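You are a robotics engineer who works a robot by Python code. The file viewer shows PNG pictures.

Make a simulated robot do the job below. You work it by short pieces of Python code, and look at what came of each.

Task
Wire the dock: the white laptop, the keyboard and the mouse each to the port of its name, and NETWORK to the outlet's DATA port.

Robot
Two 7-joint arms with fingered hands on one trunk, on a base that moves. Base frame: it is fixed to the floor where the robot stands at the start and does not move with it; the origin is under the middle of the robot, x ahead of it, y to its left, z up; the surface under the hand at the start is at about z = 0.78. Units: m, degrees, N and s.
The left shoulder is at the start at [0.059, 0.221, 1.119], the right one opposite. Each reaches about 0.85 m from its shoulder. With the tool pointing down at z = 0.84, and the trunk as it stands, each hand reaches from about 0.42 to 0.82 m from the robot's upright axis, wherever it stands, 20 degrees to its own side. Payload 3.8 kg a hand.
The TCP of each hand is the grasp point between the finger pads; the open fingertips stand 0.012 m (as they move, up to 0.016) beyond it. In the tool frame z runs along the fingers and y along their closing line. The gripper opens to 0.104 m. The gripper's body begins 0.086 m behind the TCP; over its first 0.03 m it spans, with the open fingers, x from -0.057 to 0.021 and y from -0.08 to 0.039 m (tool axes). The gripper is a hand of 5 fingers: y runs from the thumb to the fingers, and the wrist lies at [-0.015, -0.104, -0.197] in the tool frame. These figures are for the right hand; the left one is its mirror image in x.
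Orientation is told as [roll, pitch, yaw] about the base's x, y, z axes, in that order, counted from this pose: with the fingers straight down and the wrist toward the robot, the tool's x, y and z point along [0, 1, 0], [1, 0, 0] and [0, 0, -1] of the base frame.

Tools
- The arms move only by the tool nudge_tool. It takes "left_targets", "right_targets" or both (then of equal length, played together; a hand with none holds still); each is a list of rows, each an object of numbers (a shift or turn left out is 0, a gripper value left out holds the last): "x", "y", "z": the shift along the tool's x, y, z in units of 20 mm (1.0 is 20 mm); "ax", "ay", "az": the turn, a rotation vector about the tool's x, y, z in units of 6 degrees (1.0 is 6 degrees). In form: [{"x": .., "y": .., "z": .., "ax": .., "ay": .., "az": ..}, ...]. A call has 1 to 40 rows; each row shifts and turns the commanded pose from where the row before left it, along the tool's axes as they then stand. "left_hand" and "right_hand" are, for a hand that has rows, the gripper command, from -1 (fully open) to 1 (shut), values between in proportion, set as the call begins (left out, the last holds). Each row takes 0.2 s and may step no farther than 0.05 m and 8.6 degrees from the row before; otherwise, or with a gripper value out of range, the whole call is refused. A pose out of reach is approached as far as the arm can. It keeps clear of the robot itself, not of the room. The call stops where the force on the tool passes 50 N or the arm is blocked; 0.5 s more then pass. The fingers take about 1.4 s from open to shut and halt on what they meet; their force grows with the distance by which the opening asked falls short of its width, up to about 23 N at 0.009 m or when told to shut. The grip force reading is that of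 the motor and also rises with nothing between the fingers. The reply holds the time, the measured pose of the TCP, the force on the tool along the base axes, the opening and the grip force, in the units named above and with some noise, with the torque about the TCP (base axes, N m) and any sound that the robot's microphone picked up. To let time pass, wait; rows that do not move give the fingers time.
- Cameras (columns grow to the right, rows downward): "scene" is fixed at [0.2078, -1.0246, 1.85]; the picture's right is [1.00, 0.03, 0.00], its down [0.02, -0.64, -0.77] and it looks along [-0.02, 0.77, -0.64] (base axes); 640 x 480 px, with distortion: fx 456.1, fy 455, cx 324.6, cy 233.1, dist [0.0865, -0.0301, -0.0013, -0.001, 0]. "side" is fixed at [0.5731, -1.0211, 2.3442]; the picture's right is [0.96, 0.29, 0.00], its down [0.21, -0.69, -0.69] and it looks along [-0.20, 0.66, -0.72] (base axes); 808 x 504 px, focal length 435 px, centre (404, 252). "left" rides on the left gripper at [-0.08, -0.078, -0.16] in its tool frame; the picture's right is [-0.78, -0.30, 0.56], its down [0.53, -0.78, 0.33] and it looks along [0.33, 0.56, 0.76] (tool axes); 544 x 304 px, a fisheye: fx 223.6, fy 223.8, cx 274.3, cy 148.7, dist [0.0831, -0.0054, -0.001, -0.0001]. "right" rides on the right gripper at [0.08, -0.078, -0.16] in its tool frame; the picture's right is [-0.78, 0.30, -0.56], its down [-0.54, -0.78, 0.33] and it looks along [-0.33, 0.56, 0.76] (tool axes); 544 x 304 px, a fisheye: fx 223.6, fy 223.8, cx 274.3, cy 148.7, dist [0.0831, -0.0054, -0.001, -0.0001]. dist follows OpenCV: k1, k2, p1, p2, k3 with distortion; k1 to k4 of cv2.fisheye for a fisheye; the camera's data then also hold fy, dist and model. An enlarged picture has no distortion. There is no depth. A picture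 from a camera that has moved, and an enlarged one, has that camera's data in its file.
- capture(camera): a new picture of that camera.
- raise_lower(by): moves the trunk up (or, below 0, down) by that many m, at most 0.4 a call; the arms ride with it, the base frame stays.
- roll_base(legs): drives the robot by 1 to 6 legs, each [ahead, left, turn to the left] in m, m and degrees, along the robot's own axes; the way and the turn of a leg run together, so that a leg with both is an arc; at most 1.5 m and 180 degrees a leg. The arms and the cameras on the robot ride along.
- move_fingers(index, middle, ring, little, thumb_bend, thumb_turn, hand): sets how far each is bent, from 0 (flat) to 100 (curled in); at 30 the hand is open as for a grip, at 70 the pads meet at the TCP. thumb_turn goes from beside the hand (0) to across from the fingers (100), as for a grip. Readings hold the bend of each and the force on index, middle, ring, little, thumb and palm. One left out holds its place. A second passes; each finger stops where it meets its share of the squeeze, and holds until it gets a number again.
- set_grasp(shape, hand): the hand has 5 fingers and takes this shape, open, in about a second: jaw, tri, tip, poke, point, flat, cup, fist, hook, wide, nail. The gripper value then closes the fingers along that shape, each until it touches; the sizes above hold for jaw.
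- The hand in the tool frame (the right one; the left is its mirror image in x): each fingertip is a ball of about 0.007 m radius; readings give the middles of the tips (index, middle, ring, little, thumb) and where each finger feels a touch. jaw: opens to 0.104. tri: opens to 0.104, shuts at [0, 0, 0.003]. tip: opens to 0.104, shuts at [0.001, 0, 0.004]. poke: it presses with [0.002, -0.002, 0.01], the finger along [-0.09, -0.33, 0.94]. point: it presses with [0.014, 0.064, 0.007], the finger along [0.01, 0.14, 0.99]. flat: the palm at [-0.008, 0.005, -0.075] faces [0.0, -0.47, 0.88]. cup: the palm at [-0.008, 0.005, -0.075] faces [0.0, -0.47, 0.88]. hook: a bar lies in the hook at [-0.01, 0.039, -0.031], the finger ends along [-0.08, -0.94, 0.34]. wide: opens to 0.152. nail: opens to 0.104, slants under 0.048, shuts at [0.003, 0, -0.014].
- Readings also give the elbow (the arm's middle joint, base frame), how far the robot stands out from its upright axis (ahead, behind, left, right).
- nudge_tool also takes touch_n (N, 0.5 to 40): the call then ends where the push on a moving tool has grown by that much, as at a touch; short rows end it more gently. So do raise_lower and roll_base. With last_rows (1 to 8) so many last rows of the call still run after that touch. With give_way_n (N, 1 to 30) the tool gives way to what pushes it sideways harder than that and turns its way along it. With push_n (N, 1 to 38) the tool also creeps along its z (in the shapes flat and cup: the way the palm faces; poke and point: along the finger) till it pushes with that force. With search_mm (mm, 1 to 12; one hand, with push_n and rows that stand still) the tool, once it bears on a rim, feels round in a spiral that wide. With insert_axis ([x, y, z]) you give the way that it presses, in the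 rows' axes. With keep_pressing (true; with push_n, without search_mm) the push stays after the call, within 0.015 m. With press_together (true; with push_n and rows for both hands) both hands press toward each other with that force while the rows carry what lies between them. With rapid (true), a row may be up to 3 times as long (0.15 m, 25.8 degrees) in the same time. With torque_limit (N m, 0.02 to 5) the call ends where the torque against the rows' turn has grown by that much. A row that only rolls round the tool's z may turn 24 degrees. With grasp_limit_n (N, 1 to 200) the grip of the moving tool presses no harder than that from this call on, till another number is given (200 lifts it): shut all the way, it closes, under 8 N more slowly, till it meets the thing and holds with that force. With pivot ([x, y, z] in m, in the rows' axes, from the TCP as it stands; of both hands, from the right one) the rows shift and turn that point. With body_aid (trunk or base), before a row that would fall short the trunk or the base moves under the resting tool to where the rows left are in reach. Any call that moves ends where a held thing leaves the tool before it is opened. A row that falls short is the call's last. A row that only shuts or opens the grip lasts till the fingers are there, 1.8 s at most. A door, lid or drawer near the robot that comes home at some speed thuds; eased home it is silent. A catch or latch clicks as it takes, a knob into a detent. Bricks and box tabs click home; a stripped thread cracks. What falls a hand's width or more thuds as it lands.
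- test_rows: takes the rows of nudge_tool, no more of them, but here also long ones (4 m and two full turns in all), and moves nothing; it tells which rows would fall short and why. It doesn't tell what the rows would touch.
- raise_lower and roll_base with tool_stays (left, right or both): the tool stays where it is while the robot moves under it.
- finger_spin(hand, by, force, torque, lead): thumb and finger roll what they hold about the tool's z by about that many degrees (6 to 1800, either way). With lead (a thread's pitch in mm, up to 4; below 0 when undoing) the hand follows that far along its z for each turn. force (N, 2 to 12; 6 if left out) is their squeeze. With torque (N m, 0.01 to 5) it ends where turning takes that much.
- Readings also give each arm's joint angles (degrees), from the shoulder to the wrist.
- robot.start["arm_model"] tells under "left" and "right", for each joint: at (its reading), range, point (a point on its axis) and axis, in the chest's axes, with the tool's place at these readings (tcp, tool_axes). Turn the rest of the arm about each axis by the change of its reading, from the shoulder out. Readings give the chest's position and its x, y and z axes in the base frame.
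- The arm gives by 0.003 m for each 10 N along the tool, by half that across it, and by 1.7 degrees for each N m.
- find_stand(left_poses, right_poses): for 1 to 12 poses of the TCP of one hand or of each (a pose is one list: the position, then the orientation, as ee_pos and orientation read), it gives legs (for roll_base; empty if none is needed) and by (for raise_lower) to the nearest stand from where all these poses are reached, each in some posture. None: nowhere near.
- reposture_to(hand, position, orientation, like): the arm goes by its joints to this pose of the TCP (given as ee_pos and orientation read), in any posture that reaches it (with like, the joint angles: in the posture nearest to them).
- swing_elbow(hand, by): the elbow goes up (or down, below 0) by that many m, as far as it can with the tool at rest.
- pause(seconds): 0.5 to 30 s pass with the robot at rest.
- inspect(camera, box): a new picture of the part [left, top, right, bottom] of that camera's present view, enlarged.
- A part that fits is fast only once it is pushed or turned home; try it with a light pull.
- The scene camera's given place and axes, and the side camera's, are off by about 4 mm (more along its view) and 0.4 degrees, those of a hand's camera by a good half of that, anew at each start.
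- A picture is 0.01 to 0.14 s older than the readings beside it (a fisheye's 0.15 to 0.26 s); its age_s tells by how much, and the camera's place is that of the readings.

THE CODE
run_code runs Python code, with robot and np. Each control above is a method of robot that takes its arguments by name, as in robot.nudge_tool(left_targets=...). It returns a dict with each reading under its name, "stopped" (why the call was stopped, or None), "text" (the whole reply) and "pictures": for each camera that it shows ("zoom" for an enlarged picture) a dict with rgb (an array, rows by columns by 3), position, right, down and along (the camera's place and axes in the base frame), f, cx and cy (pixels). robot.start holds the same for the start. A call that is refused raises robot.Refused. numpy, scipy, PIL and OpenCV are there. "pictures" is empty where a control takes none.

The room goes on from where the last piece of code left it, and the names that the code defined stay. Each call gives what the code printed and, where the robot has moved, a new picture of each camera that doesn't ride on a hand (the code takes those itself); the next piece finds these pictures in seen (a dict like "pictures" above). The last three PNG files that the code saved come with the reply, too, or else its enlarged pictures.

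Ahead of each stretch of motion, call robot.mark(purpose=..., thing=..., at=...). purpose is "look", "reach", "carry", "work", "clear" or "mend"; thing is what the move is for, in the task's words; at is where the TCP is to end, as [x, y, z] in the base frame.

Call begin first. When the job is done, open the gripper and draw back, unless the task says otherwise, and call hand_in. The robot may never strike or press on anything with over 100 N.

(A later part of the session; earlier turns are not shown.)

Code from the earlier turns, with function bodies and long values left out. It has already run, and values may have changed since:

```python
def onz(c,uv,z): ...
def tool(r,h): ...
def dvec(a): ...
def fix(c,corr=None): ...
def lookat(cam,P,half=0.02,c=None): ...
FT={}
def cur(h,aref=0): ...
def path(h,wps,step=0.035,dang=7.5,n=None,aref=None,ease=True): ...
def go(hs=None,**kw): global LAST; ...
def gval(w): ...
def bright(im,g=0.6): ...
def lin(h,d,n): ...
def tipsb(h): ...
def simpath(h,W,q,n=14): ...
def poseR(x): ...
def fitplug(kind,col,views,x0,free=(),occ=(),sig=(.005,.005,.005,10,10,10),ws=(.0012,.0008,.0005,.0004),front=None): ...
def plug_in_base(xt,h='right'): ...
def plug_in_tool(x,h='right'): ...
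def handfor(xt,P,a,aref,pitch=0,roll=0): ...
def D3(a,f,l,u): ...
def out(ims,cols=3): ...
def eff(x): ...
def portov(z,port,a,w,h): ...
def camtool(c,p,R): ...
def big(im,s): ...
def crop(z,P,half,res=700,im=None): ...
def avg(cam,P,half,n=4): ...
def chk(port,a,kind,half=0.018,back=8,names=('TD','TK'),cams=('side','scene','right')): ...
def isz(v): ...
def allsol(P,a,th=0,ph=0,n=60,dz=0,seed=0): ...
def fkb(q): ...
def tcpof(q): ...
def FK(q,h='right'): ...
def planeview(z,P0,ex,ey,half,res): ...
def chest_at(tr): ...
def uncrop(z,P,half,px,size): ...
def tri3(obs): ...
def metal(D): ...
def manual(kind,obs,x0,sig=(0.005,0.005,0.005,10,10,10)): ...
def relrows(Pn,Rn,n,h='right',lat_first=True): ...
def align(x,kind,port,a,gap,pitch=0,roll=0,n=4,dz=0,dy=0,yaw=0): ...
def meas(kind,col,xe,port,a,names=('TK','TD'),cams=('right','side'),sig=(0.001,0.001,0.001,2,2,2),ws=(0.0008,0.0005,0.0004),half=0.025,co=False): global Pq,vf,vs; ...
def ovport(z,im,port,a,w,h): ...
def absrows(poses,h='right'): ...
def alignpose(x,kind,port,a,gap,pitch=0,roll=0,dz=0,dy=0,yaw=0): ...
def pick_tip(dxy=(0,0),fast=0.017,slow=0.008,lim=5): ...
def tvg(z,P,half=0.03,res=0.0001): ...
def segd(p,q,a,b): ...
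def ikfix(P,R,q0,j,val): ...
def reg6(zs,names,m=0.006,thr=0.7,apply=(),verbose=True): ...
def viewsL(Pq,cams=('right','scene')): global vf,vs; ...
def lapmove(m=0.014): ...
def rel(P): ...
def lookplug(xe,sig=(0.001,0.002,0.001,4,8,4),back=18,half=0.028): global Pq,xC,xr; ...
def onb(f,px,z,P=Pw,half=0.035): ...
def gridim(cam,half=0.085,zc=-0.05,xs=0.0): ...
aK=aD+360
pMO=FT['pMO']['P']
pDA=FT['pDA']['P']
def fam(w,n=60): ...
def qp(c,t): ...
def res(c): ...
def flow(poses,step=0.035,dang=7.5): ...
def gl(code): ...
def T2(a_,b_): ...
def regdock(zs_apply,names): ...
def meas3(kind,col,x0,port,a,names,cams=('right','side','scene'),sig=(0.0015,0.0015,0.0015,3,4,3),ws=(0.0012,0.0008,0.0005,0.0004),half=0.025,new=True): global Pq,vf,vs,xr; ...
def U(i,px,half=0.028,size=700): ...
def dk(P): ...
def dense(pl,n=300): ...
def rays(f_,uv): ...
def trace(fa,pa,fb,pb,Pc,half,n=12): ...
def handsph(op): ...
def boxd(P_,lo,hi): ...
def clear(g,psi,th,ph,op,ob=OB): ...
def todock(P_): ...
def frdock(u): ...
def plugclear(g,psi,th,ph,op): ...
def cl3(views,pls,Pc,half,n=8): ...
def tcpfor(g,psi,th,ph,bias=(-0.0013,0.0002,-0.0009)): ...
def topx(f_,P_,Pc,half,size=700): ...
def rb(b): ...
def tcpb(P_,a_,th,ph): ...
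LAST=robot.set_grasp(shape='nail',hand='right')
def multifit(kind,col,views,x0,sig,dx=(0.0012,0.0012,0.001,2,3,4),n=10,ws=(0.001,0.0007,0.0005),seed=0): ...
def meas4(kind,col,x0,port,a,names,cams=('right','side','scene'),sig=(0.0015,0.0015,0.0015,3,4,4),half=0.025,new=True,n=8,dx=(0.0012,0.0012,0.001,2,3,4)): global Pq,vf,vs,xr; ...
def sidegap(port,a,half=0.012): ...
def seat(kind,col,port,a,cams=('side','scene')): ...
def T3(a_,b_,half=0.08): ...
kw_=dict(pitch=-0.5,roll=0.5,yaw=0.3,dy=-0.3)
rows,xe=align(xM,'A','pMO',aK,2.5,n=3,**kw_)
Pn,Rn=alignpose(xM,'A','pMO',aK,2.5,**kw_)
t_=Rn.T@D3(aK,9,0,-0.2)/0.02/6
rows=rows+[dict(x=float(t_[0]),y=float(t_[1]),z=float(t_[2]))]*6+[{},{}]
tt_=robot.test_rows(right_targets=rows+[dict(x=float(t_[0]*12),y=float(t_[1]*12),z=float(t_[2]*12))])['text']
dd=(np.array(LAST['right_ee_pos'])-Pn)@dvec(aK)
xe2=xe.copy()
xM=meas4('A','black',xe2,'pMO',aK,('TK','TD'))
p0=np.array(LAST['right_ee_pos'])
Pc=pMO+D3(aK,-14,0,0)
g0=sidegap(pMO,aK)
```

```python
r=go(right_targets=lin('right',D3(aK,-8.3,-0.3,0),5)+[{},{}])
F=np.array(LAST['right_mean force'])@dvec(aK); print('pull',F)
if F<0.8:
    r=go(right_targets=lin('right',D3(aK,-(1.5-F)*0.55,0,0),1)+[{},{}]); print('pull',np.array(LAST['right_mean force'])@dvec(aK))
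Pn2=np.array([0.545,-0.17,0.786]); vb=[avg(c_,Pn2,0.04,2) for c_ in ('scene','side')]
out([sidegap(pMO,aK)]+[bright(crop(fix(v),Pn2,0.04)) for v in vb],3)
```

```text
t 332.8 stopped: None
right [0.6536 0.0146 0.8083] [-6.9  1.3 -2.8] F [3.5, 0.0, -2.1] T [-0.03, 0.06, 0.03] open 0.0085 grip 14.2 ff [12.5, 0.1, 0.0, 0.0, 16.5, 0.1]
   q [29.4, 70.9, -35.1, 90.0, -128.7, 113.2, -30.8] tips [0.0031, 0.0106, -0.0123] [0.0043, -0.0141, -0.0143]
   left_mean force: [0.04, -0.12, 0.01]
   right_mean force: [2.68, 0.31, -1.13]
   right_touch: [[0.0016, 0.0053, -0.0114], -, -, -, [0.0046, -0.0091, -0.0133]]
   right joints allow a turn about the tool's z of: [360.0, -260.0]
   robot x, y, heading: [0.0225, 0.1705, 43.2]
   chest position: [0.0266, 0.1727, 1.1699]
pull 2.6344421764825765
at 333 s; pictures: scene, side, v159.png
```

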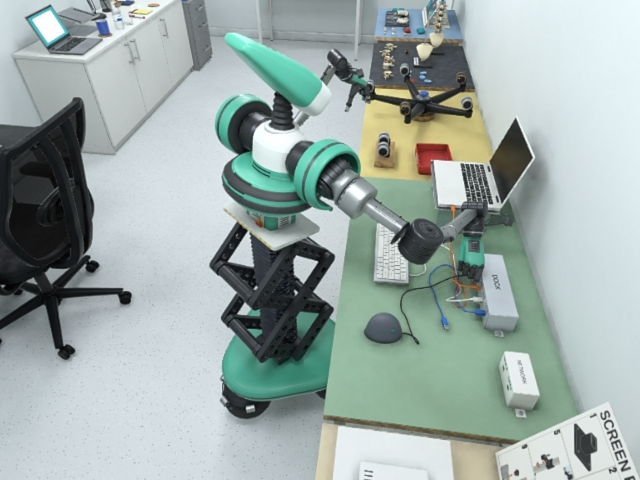

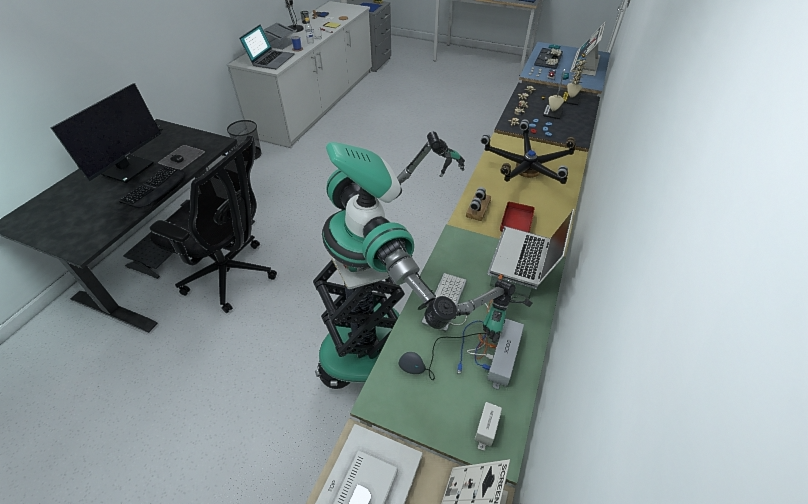

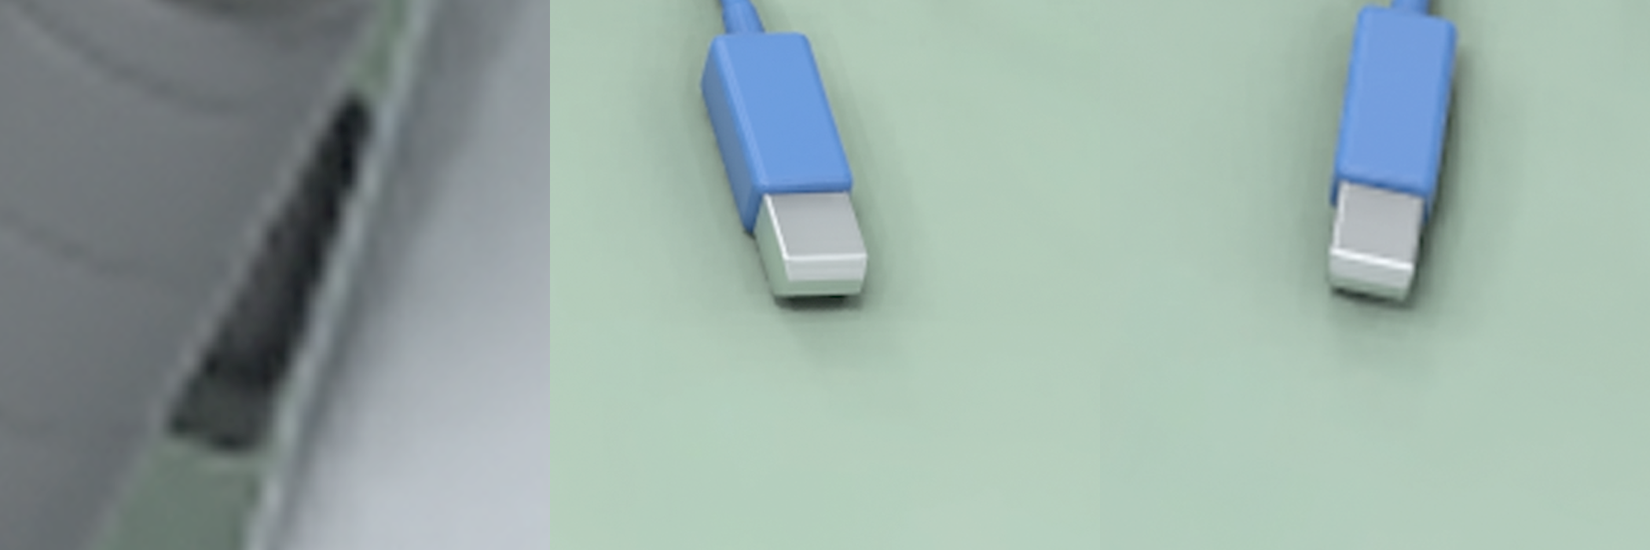

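```python
f0=fix(vb[0])
A_=[np.array(onz(f0,uncrop(f0,Pn2,0.04,px,550),0.7914)).ravel() for px in ((167,37),(256,35),(208,188),(302,184))]
fr_=(A_[2]+A_[3])/2; re_=(A_[0]+A_[1])/2; aN=np.degrees(np.arctan2(*(fr_-re_)[[1,0]])); print(fr_,aN)
xN,Db,ims=fitplug('N','blue',vb,np.r_[fr_[:2],0.7858,aN,0,0],sig=(0.002,0.002,0.0006,4,3,6),ws=(0.0015,0.0012,0.0008,0.0006))
out(ims,2)
aN=xN[3]+360; gN=xN[:3]-dvec(aN)*0.019; tB=gN-dvec(aN)*0.0025+[0.001,0,0]; print(tB)
c1=cur('right',360)
wps=[list(np.r_[c1[:3]+D3(aK,-4,1,16),c1[3:]]),[0.63,0.015,0.855,350,1,-2],[0.575,-0.06,0.87,315,0,-2],[tB[0]+0.002,tB[1]+0.012,0.845,aN+5,0,-2],[tB[0],tB[1],0.808,aN,0,-2]]
rows=path('right',wps,aref=360); print(len(rows),robot.test_rows(right_targets=rows)['text'])
print(simpath('right',np.array([c1]+wps+[[tB[0],tB[1],0.773,aN,0,0],[0.54,-0.22,0.82,280,0,0],[0.55,-0.32,0.82,310,0,0],[0.575,-0.375,0.812,345,0,0],[0.635,-0.37,0.806,aK,0,0]],float),np.array(LAST['right_joint angles'])))
```

```text
[ 0.5433 -0.159   0.7914] -87.10928685644689
plug [ 0.5435 -0.1593  0.7862] yaw,pitch,roll [-86.1   0.5  -1.2] sd [0.05 0.15 0.17] [0.2 0.4 0.6] n [104, 110] med 0.15 {}
[ 0.543  -0.1378  0.7862]
14 every row is in reach
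right fingertips at the last pose, as now bent (base frame): [[0.532, -0.14, 0.819], [0.546, -0.128, 0.865], [0.548, -0.111, 0.872], [0.547, -0.099, 0.877], [0.557, -0.141, 0.821]]
[  0.65    0.016   0.824 353.1     1.3    -2.8  ] [  56.   78.  -67.   93. -117.  109.  -26.] 0.0 [ 0.45 -0.12  1.12]
[  0.63    0.015   0.855 350.      1.     -2.   ] [  71.   83.  -81.   99. -110.  110.  -21.] 0.0 [ 0.45 -0.13  1.14]
[  0.575  -0.06    0.87  315.      0.     -2.   ] [ 66.  96. -78.  99. -89. 110.   1.] 0.0 [ 0.41 -0.17  1.17]
[  0.545  -0.126   0.845 278.911   0.     -2.   ] [ 35. 106. -66.  90. -62.  93.  13.] 0.0 [ 0.39 -0.18  1.22]
[  0.543  -0.138   0.808 273.911   0.     -2.   ] [ 10. 106. -53.  84. -52.  83.   9.] 0.0 [ 0.41 -0.16  1.22]
[  0.543  -0.138   0.773 273.911   0.      0.   ] [  6. 102. -51.  83. -54.  78.   9.] 0.0 [ 0.42 -0.16  1.2 ]
[  0.54  -0.22   0.82 280.     0.     0.  ] [  8. 112. -63.  81. -49.  78.  -8.] 0.0 [ 0.41 -0.16  1.25]
[  0.55  -0.32   0.82 310.     0.     0.  ] [  9. 113. -72.  78. -62.  67. -36.] 0.0 [ 0.4  -0.16  1.25]
[  0.575  -0.375   0.812 345.      0.      0.   ] [ 12. 114. -81.  80. -78.  45. -56.] 0.0 [ 0.4  -0.17  1.26]
[  0.635  -0.37    0.806 354.15    0.      0.   ] [ 13. 107. -75.  69. -83.  48. -65.] 0.0 [ 0.4  -0.17  1.22]
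[ 12.8847 106.9738 -74.8687  68.6049 -82.7195  47.5588 -65.2755]
at 333 s; pictures: scene, side, v160.png
```

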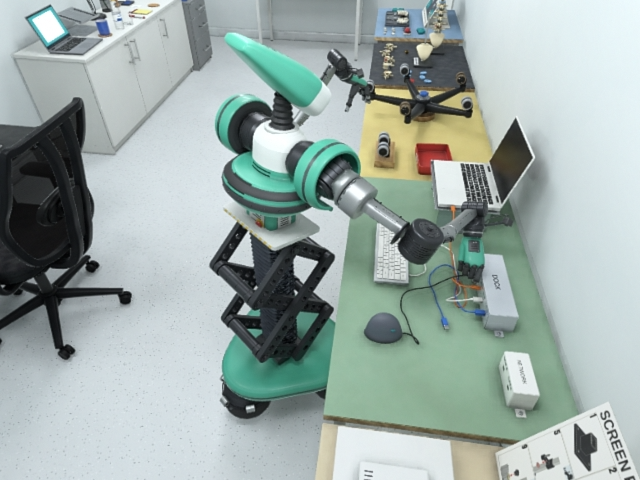

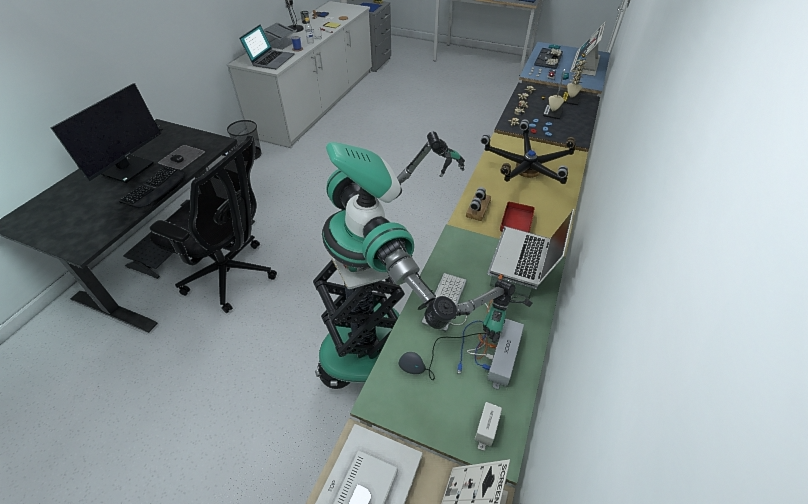

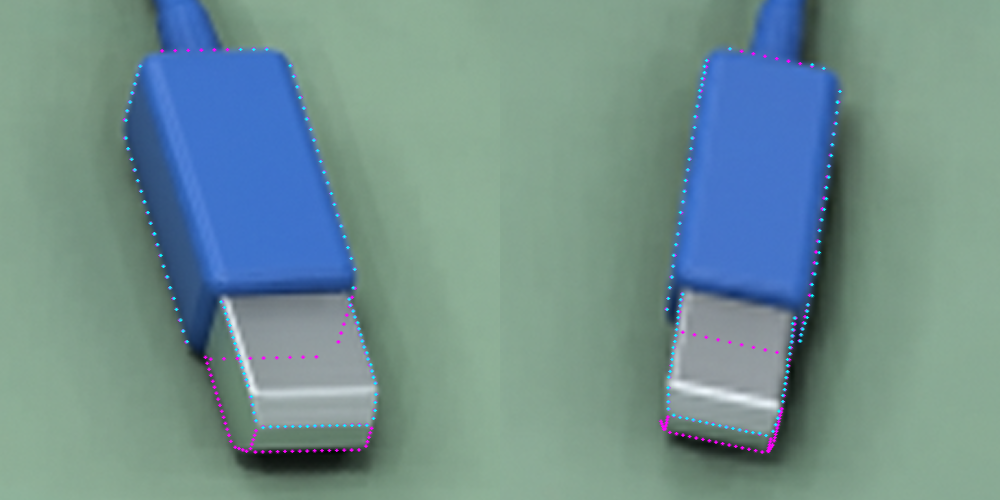

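```python
robot.mark(purpose="clear",thing="mouse's black plug in the MOUSE port",at=[0.635,0.016,0.85])
r=go(right_targets=lin('right',D3(aK,0.3,0.7,0),1)+[{},{}],right_hand=gval(0.018))
ff=LAST['right_finger forces']
if max(ff)<1.0:
    c1=cur('right',360)
    r=go(right_targets=path('right',[list(np.r_[c1[:3]+D3(aK,-4,0.3,16),c1[3:]]),[0.638,0.016,0.845,352,1,-2]],step=0.018,aref=360,ease=False))
    robot.mark(purpose="reach",thing="blue network lead's free plug",at=[float(tB[0]),float(tB[1]),0.774])
    wps=[[0.615,0.0,0.865,343,1,-2],[0.572,-0.065,0.868,312,0,-2],[tB[0]+0.002,tB[1]+0.012,0.845,aN+5,0,-2],[tB[0],tB[1],0.806,aN,0,-2]]
    r=go(right_targets=path('right',wps,aref=360)+[{},{}],right_hand=gval(0.024))
    Pq=xN[:3]-poseR(xN)[:,0]*0.008; vr=lookat('right',Pq,0.03)
    xN2,ims=multifit('N','blue',[vr],xN+np.r_[0.001,0,0,0,0,0],(0.003,0.003,0.0003,3,0.5,0.5),dx=(0.002,0.002,0,1,0,0),ws=(0.0015,0.0008,0.0005),n=14)
    tb=tipsb('right'); print(tb)
    xm_,im_=seat('A','black','pMO',aK)
    out(ims+im_,3)
```

```text
t 334.6 stopped: None
right [0.6529 0.0152 0.8066] [-7.   1.3 -2.8] F [0.2, 0.5, 0.0] T [-0.03, -0.01, 0.01] open 0.0185 grip 0.1 ff [0.0, 0.0, 0.1, 0.0, 0.0, 0.1]
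   q [29.5, 70.7, -35.1, 89.9, -128.7, 113.4, -30.6] tips [0.0028, 0.017, -0.0136] [0.0029, -0.0169, -0.0152]
   left_mean force: [-0.07, 0.07, 0.04]
   right_mean force: [0.13, 0.0, -0.08]
   right joints allow a turn about the tool's z of: [360.0, -260.0]
   robot x, y, heading: [0.0224, 0.1705, 43.2]
   chest position: [0.0261, 0.1742, 1.1691]
t 335.6 stopped: None
right [0.6395 0.0172 0.8453] [-8.   0.9 -1.9] F [0.2, -0.2, 0.8] T [0.0, 0.0, 0.02] open 0.0185 grip 0.1 ff [0.0, 0.1, 0.1, 0.0, 0.0, 0.0]
   q [31.2, 77.1, -35.8, 96.7, -120.8, 115.6, -26.8] tips [0.0028, 0.017, -0.0136] [0.0029, -0.0169, -0.0152]
   right joints allow a turn about the tool's z of: [360.0, -250.0]
   robot x, y, heading: [0.0223, 0.1704, 43.2]
   chest position: [0.026, 0.1742, 1.1687]
t 338.7 stopped: None
right [ 0.5408 -0.1379  0.8057] [-86.   -0.1  -2. ] F [0.6, 0.1, 0.3] T [0.0, -0.03, 0.01] open 0.0242 grip 0.0 ff [0.0, 0.0, 0.1, 0.0, 0.0, 0.1]
   q [26.7, 103.5, -64.7, 84.4, -58.1, 86.8, 11.3] tips [0.0037, 0.0202, -0.0127] [0.0028, -0.02, -0.015]
   left_mean force: [0.1, -0.18, -0.18]
   right_mean force: [0.2, 0.02, -0.35]
   right joints allow a turn about the tool's z of: [320.0, -150.0]
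   robot x, y, heading: [0.0223, 0.1704, 43.2]
   chest position: [0.0256, 0.1737, 1.1669]
plug [ 0.5451 -0.1604  0.786 ] yaw,pitch,roll [-86.3   0.5  -0.8] sd [0.15 0.1  0.29] [0.3 0.5 0.4] n [96] med 0.38 {}
[[ 0.5214 -0.143   0.8191]
 [ 0.5615 -0.1393  0.82  ]]
plug [0.669  0.0151 0.8183] yaw,pitch,roll [359.   -0.2  -3.5] sd [0.24 0.25 0.32] [1.3 1.4 1.7] n [22, 11] med 0.48 {}
tip: along 8.90  left 1.25  up 0.36 | yaw 4.8 pitch(down+) -0.2 roll -3.5
  body front [-0.67  0.44  0.34]
at 339 s; pictures: scene, side, v161.png
```

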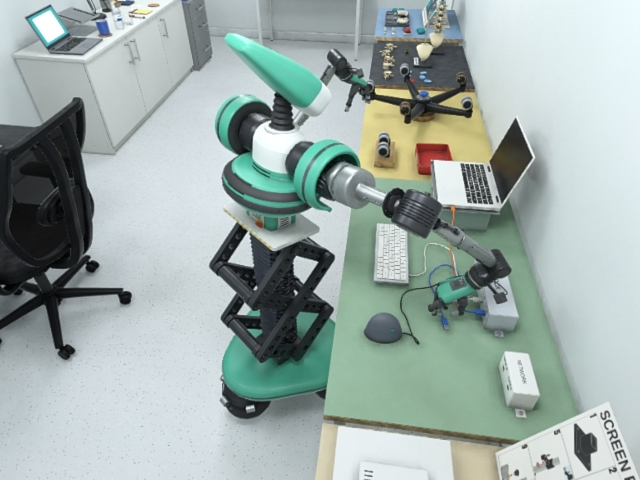

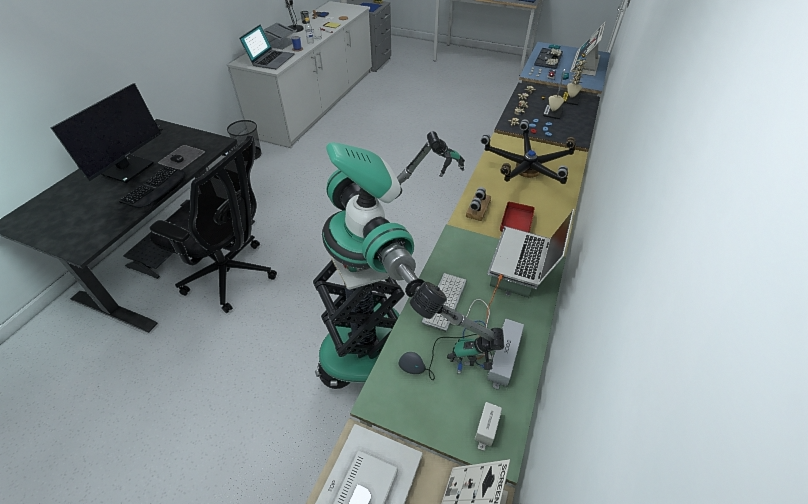

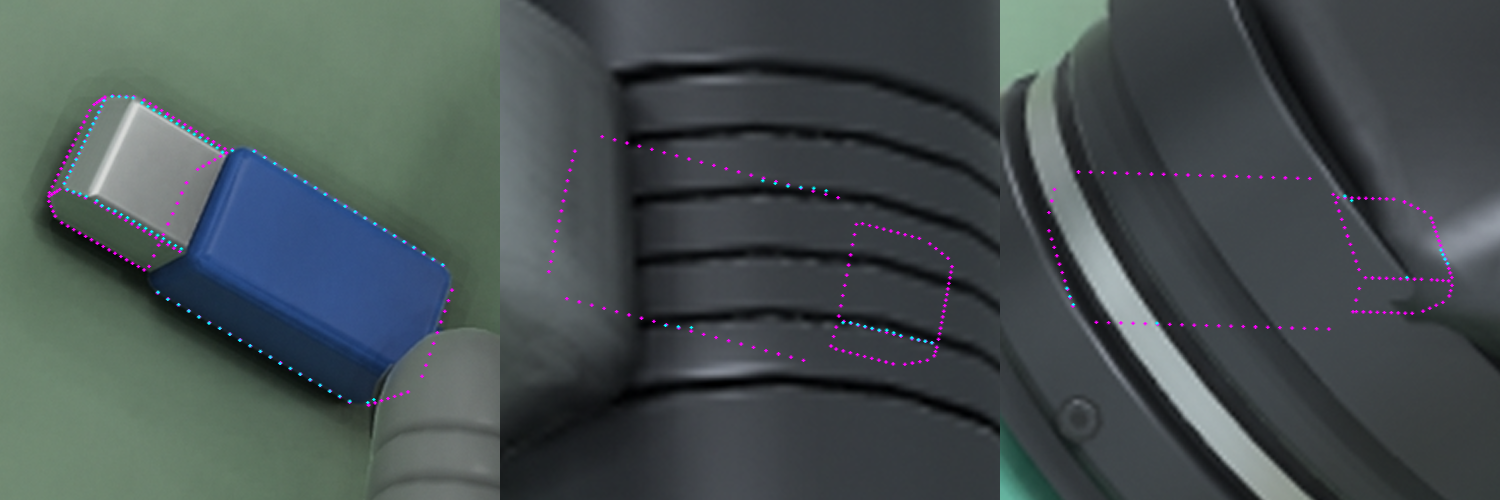

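```python
rows=lin('right',[0.0020,0.0002,-0.017],2)+lin('right',[0,0,-0.010],2)+lin('right',[0,0,-0.011],7)
r=go(right_targets=rows,touch_n=2.5)
print(tipsb('right'))
if r['stopped']:
    r=go(right_targets=[{},{}],right_hand=1,grasp_limit_n=7,push_n=3)
    ff=LAST['right_finger forces']
    if min(ff[0],ff[4])<3: r=go(right_targets=[{},{}],push_n=3); ff=LAST['right_finger forces']
    if min(ff[0],ff[4])>3:
        robot.mark(purpose="carry",thing="blue network lead's plug to the outlet's DATA port",at=[0.61,-0.367,0.807])
        r=go(right_targets=lin('right',[0,-0.002,0.014],2)+lin('right',[0,-0.008,0.008],1)+[{}])
        p,R=tool(LAST,'right')
        x0=np.r_[p+R@np.array([0.0225,-0.001,-0.0122]),-86,0,0]
        Pq=x0[:3]-poseR(x0)[:,0]*0.004
        vr=lookat('right',Pq,0.027); v2=[lookat(c_,Pq,0.03) for c_ in ('scene','side')]
        xh1,ims=multifit('N','blue',[vr],x0,(0.002,0.002,0.001,3,4,4),dx=(0.0012,0.0012,0.0005,2,2,3),n=12)
        xh2,ims2=multifit('N','blue',v2,xh1+np.r_[-0.0012,0.001,0,0,0,0],(0.002,0.002,0.002,3,4,4))
        out(ims+ims2,3)
        for x_ in (xh1,xh2): xt_=plug_in_tool(x_)
```

```text
t 341.4 stopped: stopped in row 10 (right hand): the force on the tool changed by as much as was asked; the commanded pose now lies on the row's line, as far along as the tool got
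right [ 0.5447 -0.1382  0.7728] [-85.9   0.   -1.9] F [-0.4, -0.1, 0.2] T [0.01, -0.02, 0.0] open 0.0241 grip 0.0 ff [0.1, 0.0, 0.1, 0.0, 0.9, 0.1]
   q [25.5, 98.7, -64.9, 80.4, -59.8, 85.0, 10.8] tips [0.003, 0.0198, -0.0137] [0.0028, -0.02, -0.015]
   right_touch: [-, -, -, -, [0.0013, -0.0217, -0.0073]]
   right joints allow a turn about the tool's z of: [320.0, -140.0]
   robot x, y, heading: [0.0223, 0.1704, 43.2]
   chest position: [0.0255, 0.1737, 1.1669]
   stopped in row 10 (right hand): the force on the tool changed by as much as was asked; the commanded pose now lies on the row's line, as far along as the tool got
[[ 0.5256 -0.1426  0.7871]
 [ 0.5653 -0.1395  0.7871]]
t 343.4 stopped: None
right [ 0.5449 -0.1383  0.7726] [-85.9   0.   -1.9] F [0.7, 0.4, 3.8] T [-0.05, 0.0, 0.03] open 0.0099 grip 7.0 ff [10.4, 0.0, 0.0, 0.0, 7.8, 0.0]
   q [25.4, 98.5, -64.9, 80.1, -59.8, 85.1, 10.8] tips [0.0028, 0.0111, -0.0137] [0.0026, -0.0139, -0.0147]
   left_mean force: [-0.03, 0.54, 0.06]
   right_mean force: [0.11, 0.49, 3.46]
   right_touch: [[0.0031, 0.0072, -0.0084], -, -, -, [0.0016, -0.008, -0.0124]]
   right joints allow a turn about the tool's z of: [320.0, -140.0]
   robot x, y, heading: [0.0223, 0.1705, 43.2]
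   chest position: [0.0252, 0.174, 1.1669]
t 344.6 stopped: None
right [ 0.5454 -0.149   0.7944] [-85.9   0.   -1.9] F [1.0, -0.4, -1.3] T [-0.02, -0.01, -0.01] open 0.0094 grip 7.1 ff [6.5, 0.0, 0.0, 0.0, 6.5, 0.1]
   q [25.5, 102.1, -65.3, 81.7, -58.2, 85.9, 9.3] tips [0.0028, 0.0111, -0.0137] [0.0026, -0.0139, -0.0147]
   right_touch: [[0.0021, 0.0054, -0.0111], -, -, -, [0.0009, -0.0079, -0.0121]]
   right joints allow a turn about the tool's z of: [320.0, -150.0]
   robot x, y, heading: [0.0223, 0.1704, 43.2]
   chest position: [0.0257, 0.1737, 1.1669]
plug [ 0.5482 -0.1698  0.8055] yaw,pitch,roll [-85.1   1.8   7.1] sd [0.48 0.27 0.75] [0.5 0.8 0.8] n [74] med 0.54 {}
plug [ 0.5467 -0.17    0.806 ] yaw,pitch,roll [-85.7   0.3   2.5] sd [0.06 0.17 0.22] [0.3 0.5 0.8] n [77, 76] med 0.18 {}
in tool [ 20.9917  -0.9634 -11.1797] [0.8 1.8 9. ]
in tool [ 21.0486   0.639  -11.5798] [0.2 0.3 4.4]
at 345 s; pictures: scene, side, v162.png
```

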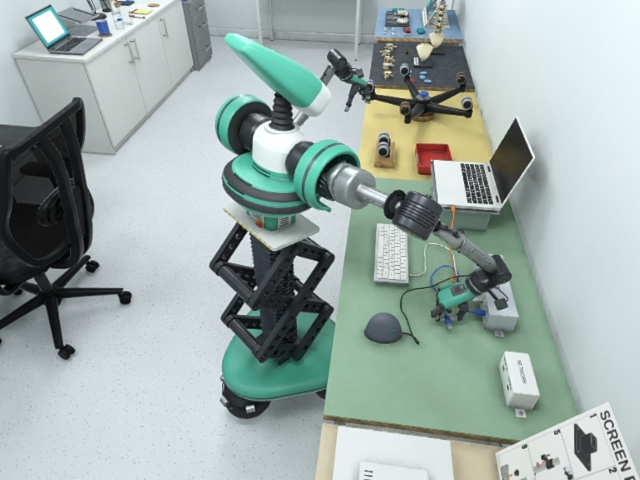

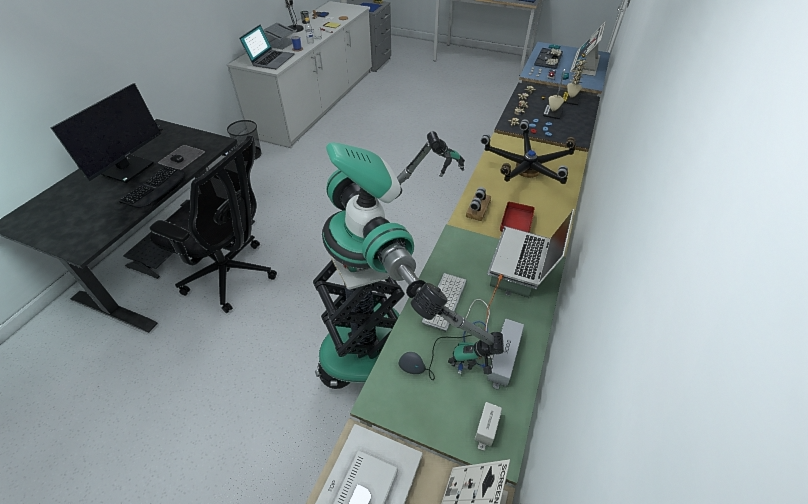

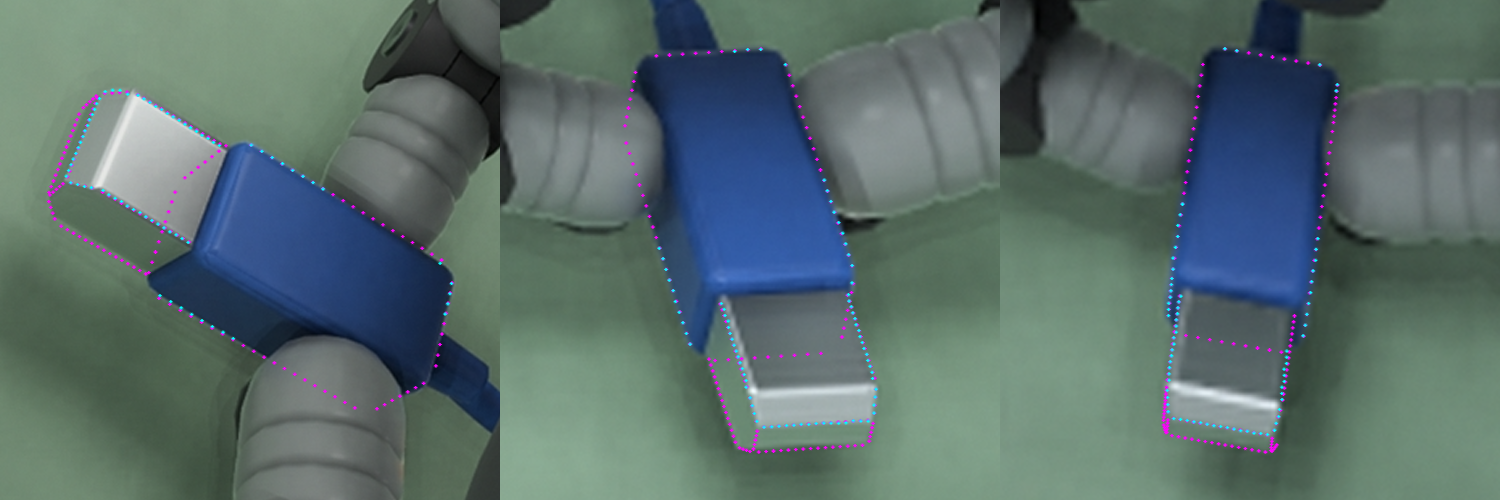

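```python
xtN=plug_in_tool(np.r_[(xh1[:3]*2+xh2[:3])/3,xh2[3:5],4.0])
r=go(right_targets=path('right',[[0.546,-0.20,0.806,276,0,-3],[0.549,-0.265,0.808,283,0,-4]],step=0.02,aref=280)+[{},{}])
def bundle(P_=(0.585,0.0,0.80),half=0.13):
    P_=np.array(P_); out([bright(crop(fix(lookat(c_,P_,half)),P_,half)) for c_ in ('side','scene')],2)
bundle()
```

```text
in tool [ 21.0106  -0.4292 -11.3131] [0.2 0.3 5.9]
t 346.6 stopped: None
right [ 0.5468 -0.2642  0.8064] [-77.2   0.5  -4. ] F [-0.4, 0.9, 0.3] T [-0.04, 0.01, -0.03] open 0.0094 grip 6.8 ff [6.2, 0.0, 0.0, 0.0, 6.4, 0.0]
   q [22.0, 102.9, -71.4, 67.7, -59.7, 87.3, -13.8] tips [0.0028, 0.0111, -0.0137] [0.0026, -0.0139, -0.0147]
   left_mean force: [0.5, -0.41, -0.09]
   right_mean force: [0.16, -0.19, -0.2]
   right_touch: [[0.0012, 0.0065, -0.0109], -, -, -, [0.001, -0.0077, -0.012]]
   right joints allow a turn about the tool's z of: [190.0, -290.0]
   robot x, y, heading: [0.0223, 0.1705, 43.2]
   chest position: [0.0257, 0.1737, 1.1669]
at 347 s; pictures: scene, side, v163.png
```

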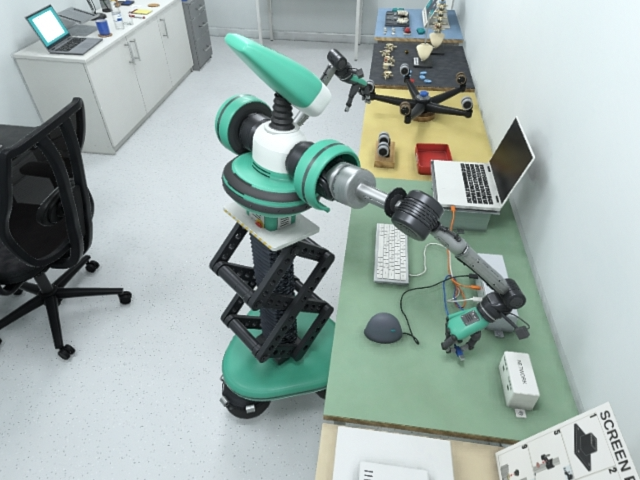

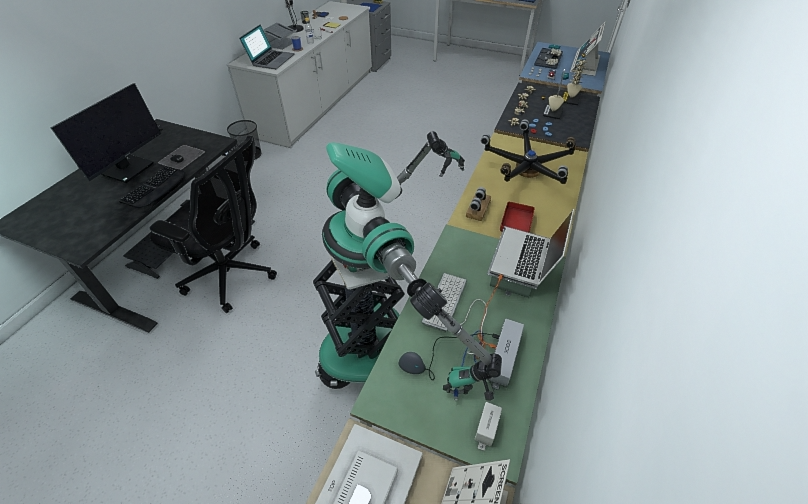

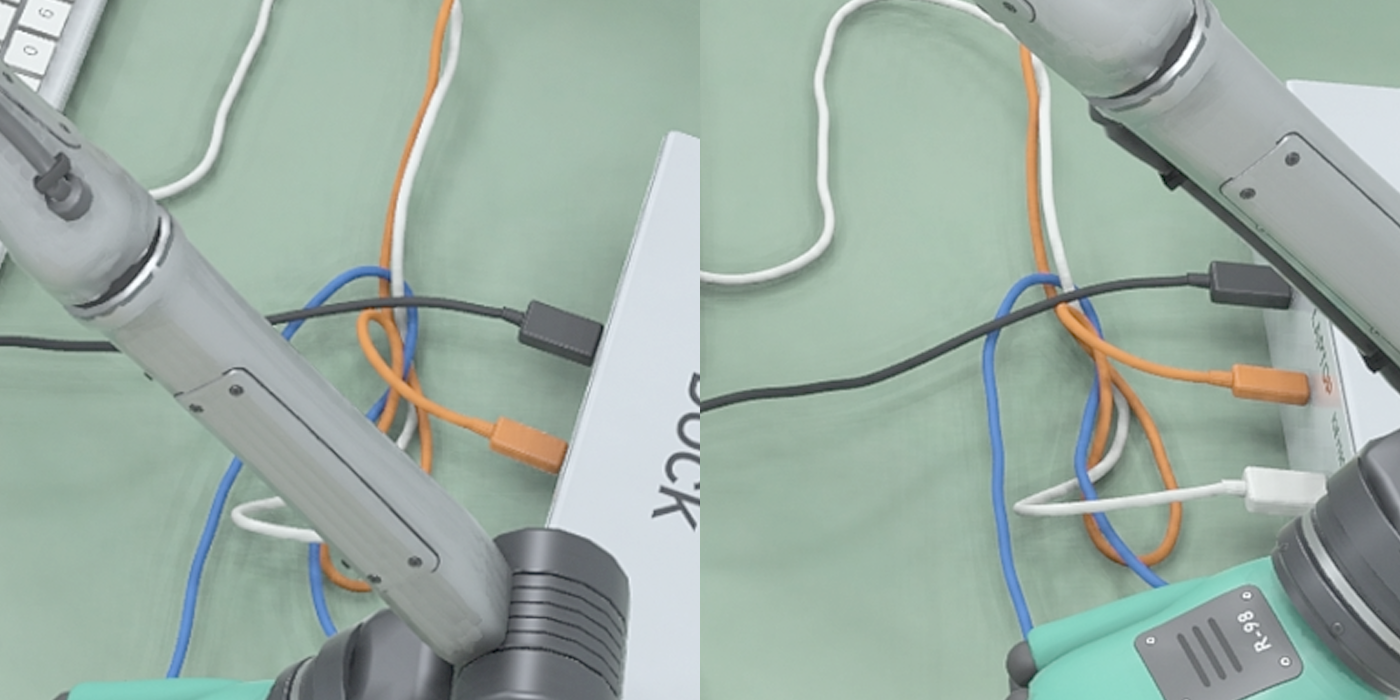

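```python
r=go(right_targets=path('right',[[0.550,-0.305,0.807,290,0,-4],[0.560,-0.345,0.808,308,0,-5]],step=0.012,dang=4,aref=280)+[{},{}],touch_n=2.5)
bundle((0.585,-0.02,0.80),0.12)
```

```text
t 350.7 stopped: None
right [ 0.5607 -0.3454  0.8083] [-51.8  -0.4  -4.7] F [0.4, 0.8, -0.3] T [-0.03, 0.02, -0.02] open 0.0094 grip 7.0 ff [7.2, 0.0, 0.1, 0.0, 7.3, 0.0]
   q [18.6, 103.2, -74.9, 63.6, -70.2, 77.4, -37.9] tips [0.0028, 0.0111, -0.0137] [0.0019, -0.0142, -0.015]
   left_mean force: [-0.09, -0.24, -0.35]
   right_mean force: [0.28, 0.55, -0.42]
   right_touch: [[0.001, 0.006, -0.0112], -, -, -, [0.001, -0.0081, -0.0117]]
   right joints allow a turn about the tool's z of: [40.0, -210.0]
   robot x, y, heading: [0.0223, 0.1704, 43.2]
   chest position: [0.0256, 0.1737, 1.1669]
at 351 s; pictures: scene, side, v164.png
```

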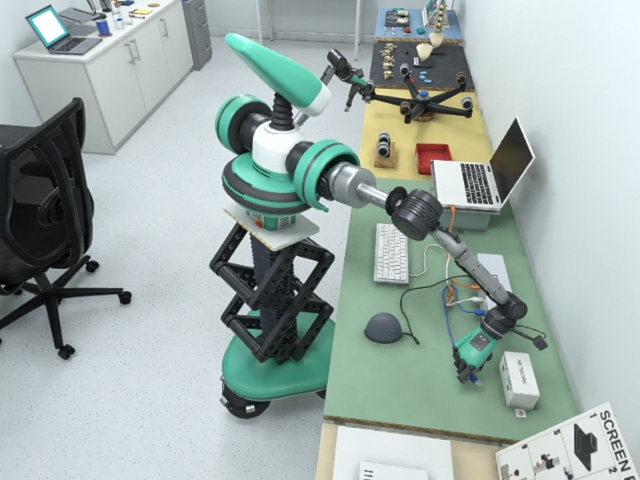

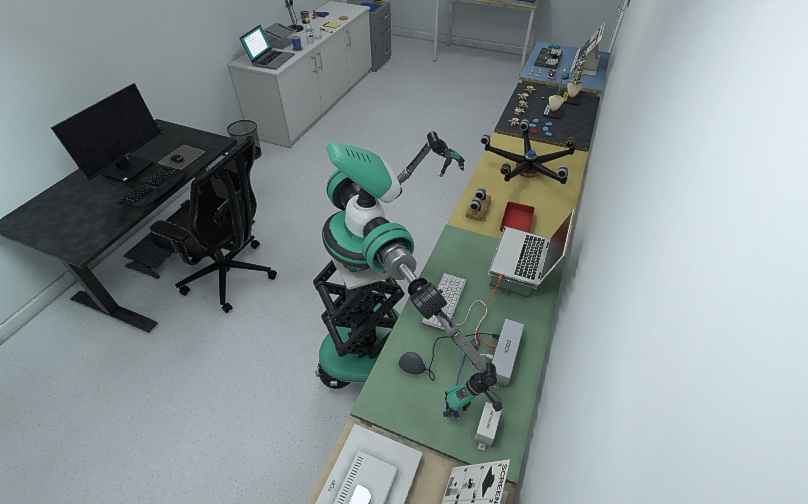

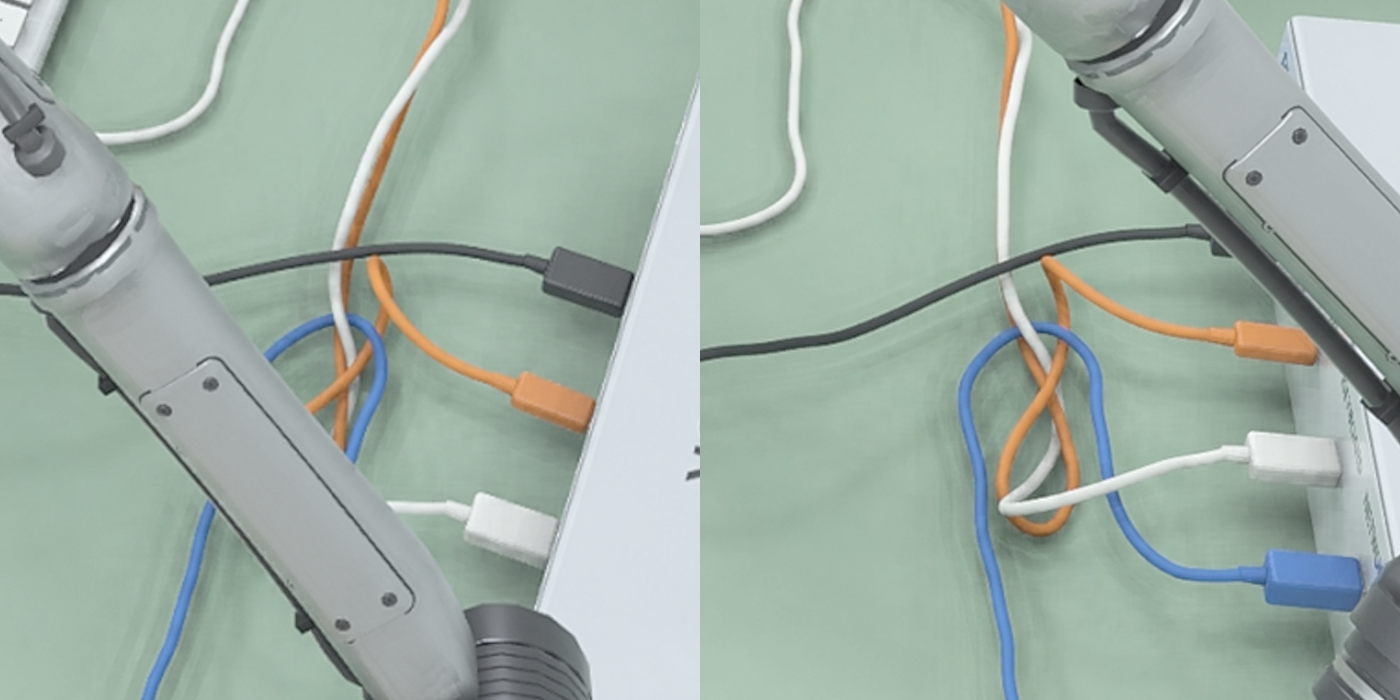

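```python
aO=354.1
hD=handfor(xtN,pDA+D3(aO,-13-9,0,0.5),aO,aO,pitch=0,roll=1); hD[0]+=0.001; print(hD)
wps=[[0.575,-0.368,0.809,330,0,-5],list(hD)]
rows=path('right',wps,step=0.012,dang=6,aref=320); tt_=robot.test_rows(right_targets=rows)['text']; print(len(rows),tt_)
assert 'every row' in tt_ and abs(hD[4])<6 and abs(hD[5])<8 and abs(hD[3]-aO)<6
r=go(right_targets=rows+[{},{}])
xe=plug_in_base(xtN); xe[0]-=0.001
print({k:FT['NET'][k] for k in ('P','hw','hh')}, [lookat('right',FT[n_]['P'],0.03) is None for n_ in ('NET','otabL')])
xD=meas4('N','blue',xe,'pDA',aO,('NET',),n=12,half=0.028)
```

```text
[  0.6081  -0.3685   0.8075 353.9226   0.3557  -4.899 ]
10 every row is in reach
right fingertips at the last pose, as now bent (base frame): [[0.61, -0.378, 0.821], [0.601, -0.359, 0.865], [0.584, -0.355, 0.873], [0.573, -0.352, 0.877], [0.612, -0.353, 0.821]]
t 353.5 stopped: None
right [ 0.6081 -0.3678  0.8083] [-6.3  0.1 -5.3] F [-0.1, 0.9, 0.1] T [-0.06, 0.03, -0.03] open 0.0094 grip 7.2 ff [6.8, 0.1, 0.0, 0.0, 7.7, 0.0]
   q [17.0, 110.4, -79.0, 78.4, -94.3, 49.9, -52.9] tips [0.0028, 0.0111, -0.0137] [0.0025, -0.0138, -0.0146]
   left_mean force: [-0.08, -0.34, 0.14]
   right_mean force: [0.0, 0.18, -0.38]
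   right_touch: [[0.001, 0.006, -0.0112], -, -, -, [0.0008, -0.0087, -0.0121]]
   right joints allow a turn about the tool's z of: [60.0, -140.0]
   robot x, y, heading: [0.0223, 0.1705, 43.2]
   chest position: [0.0256, 0.1737, 1.1671]
{'P': array([ 0.6851, -0.3487,  0.8504]), 'hw': 0.024, 'hh': 0.01} [False, False]
reg ['NET'] shift [-0.59  0.62 -0.29] rot [ 0.05  0.04 -0.03] res [0.   0.01]
plug [ 0.6287 -0.3667  0.82  ] yaw,pitch,roll [-6.9 -0.3 -3.9] sd [0.08 0.06 0.08] [0.4 0.5 0.7] n [63, 55, 2] med 0.24 {}
tip: along -8.67  left 2.52  up 1.76 | yaw -1.0 pitch(down+) -0.3 roll -3.9
at 354 s; pictures: scene, side, v165.png
```

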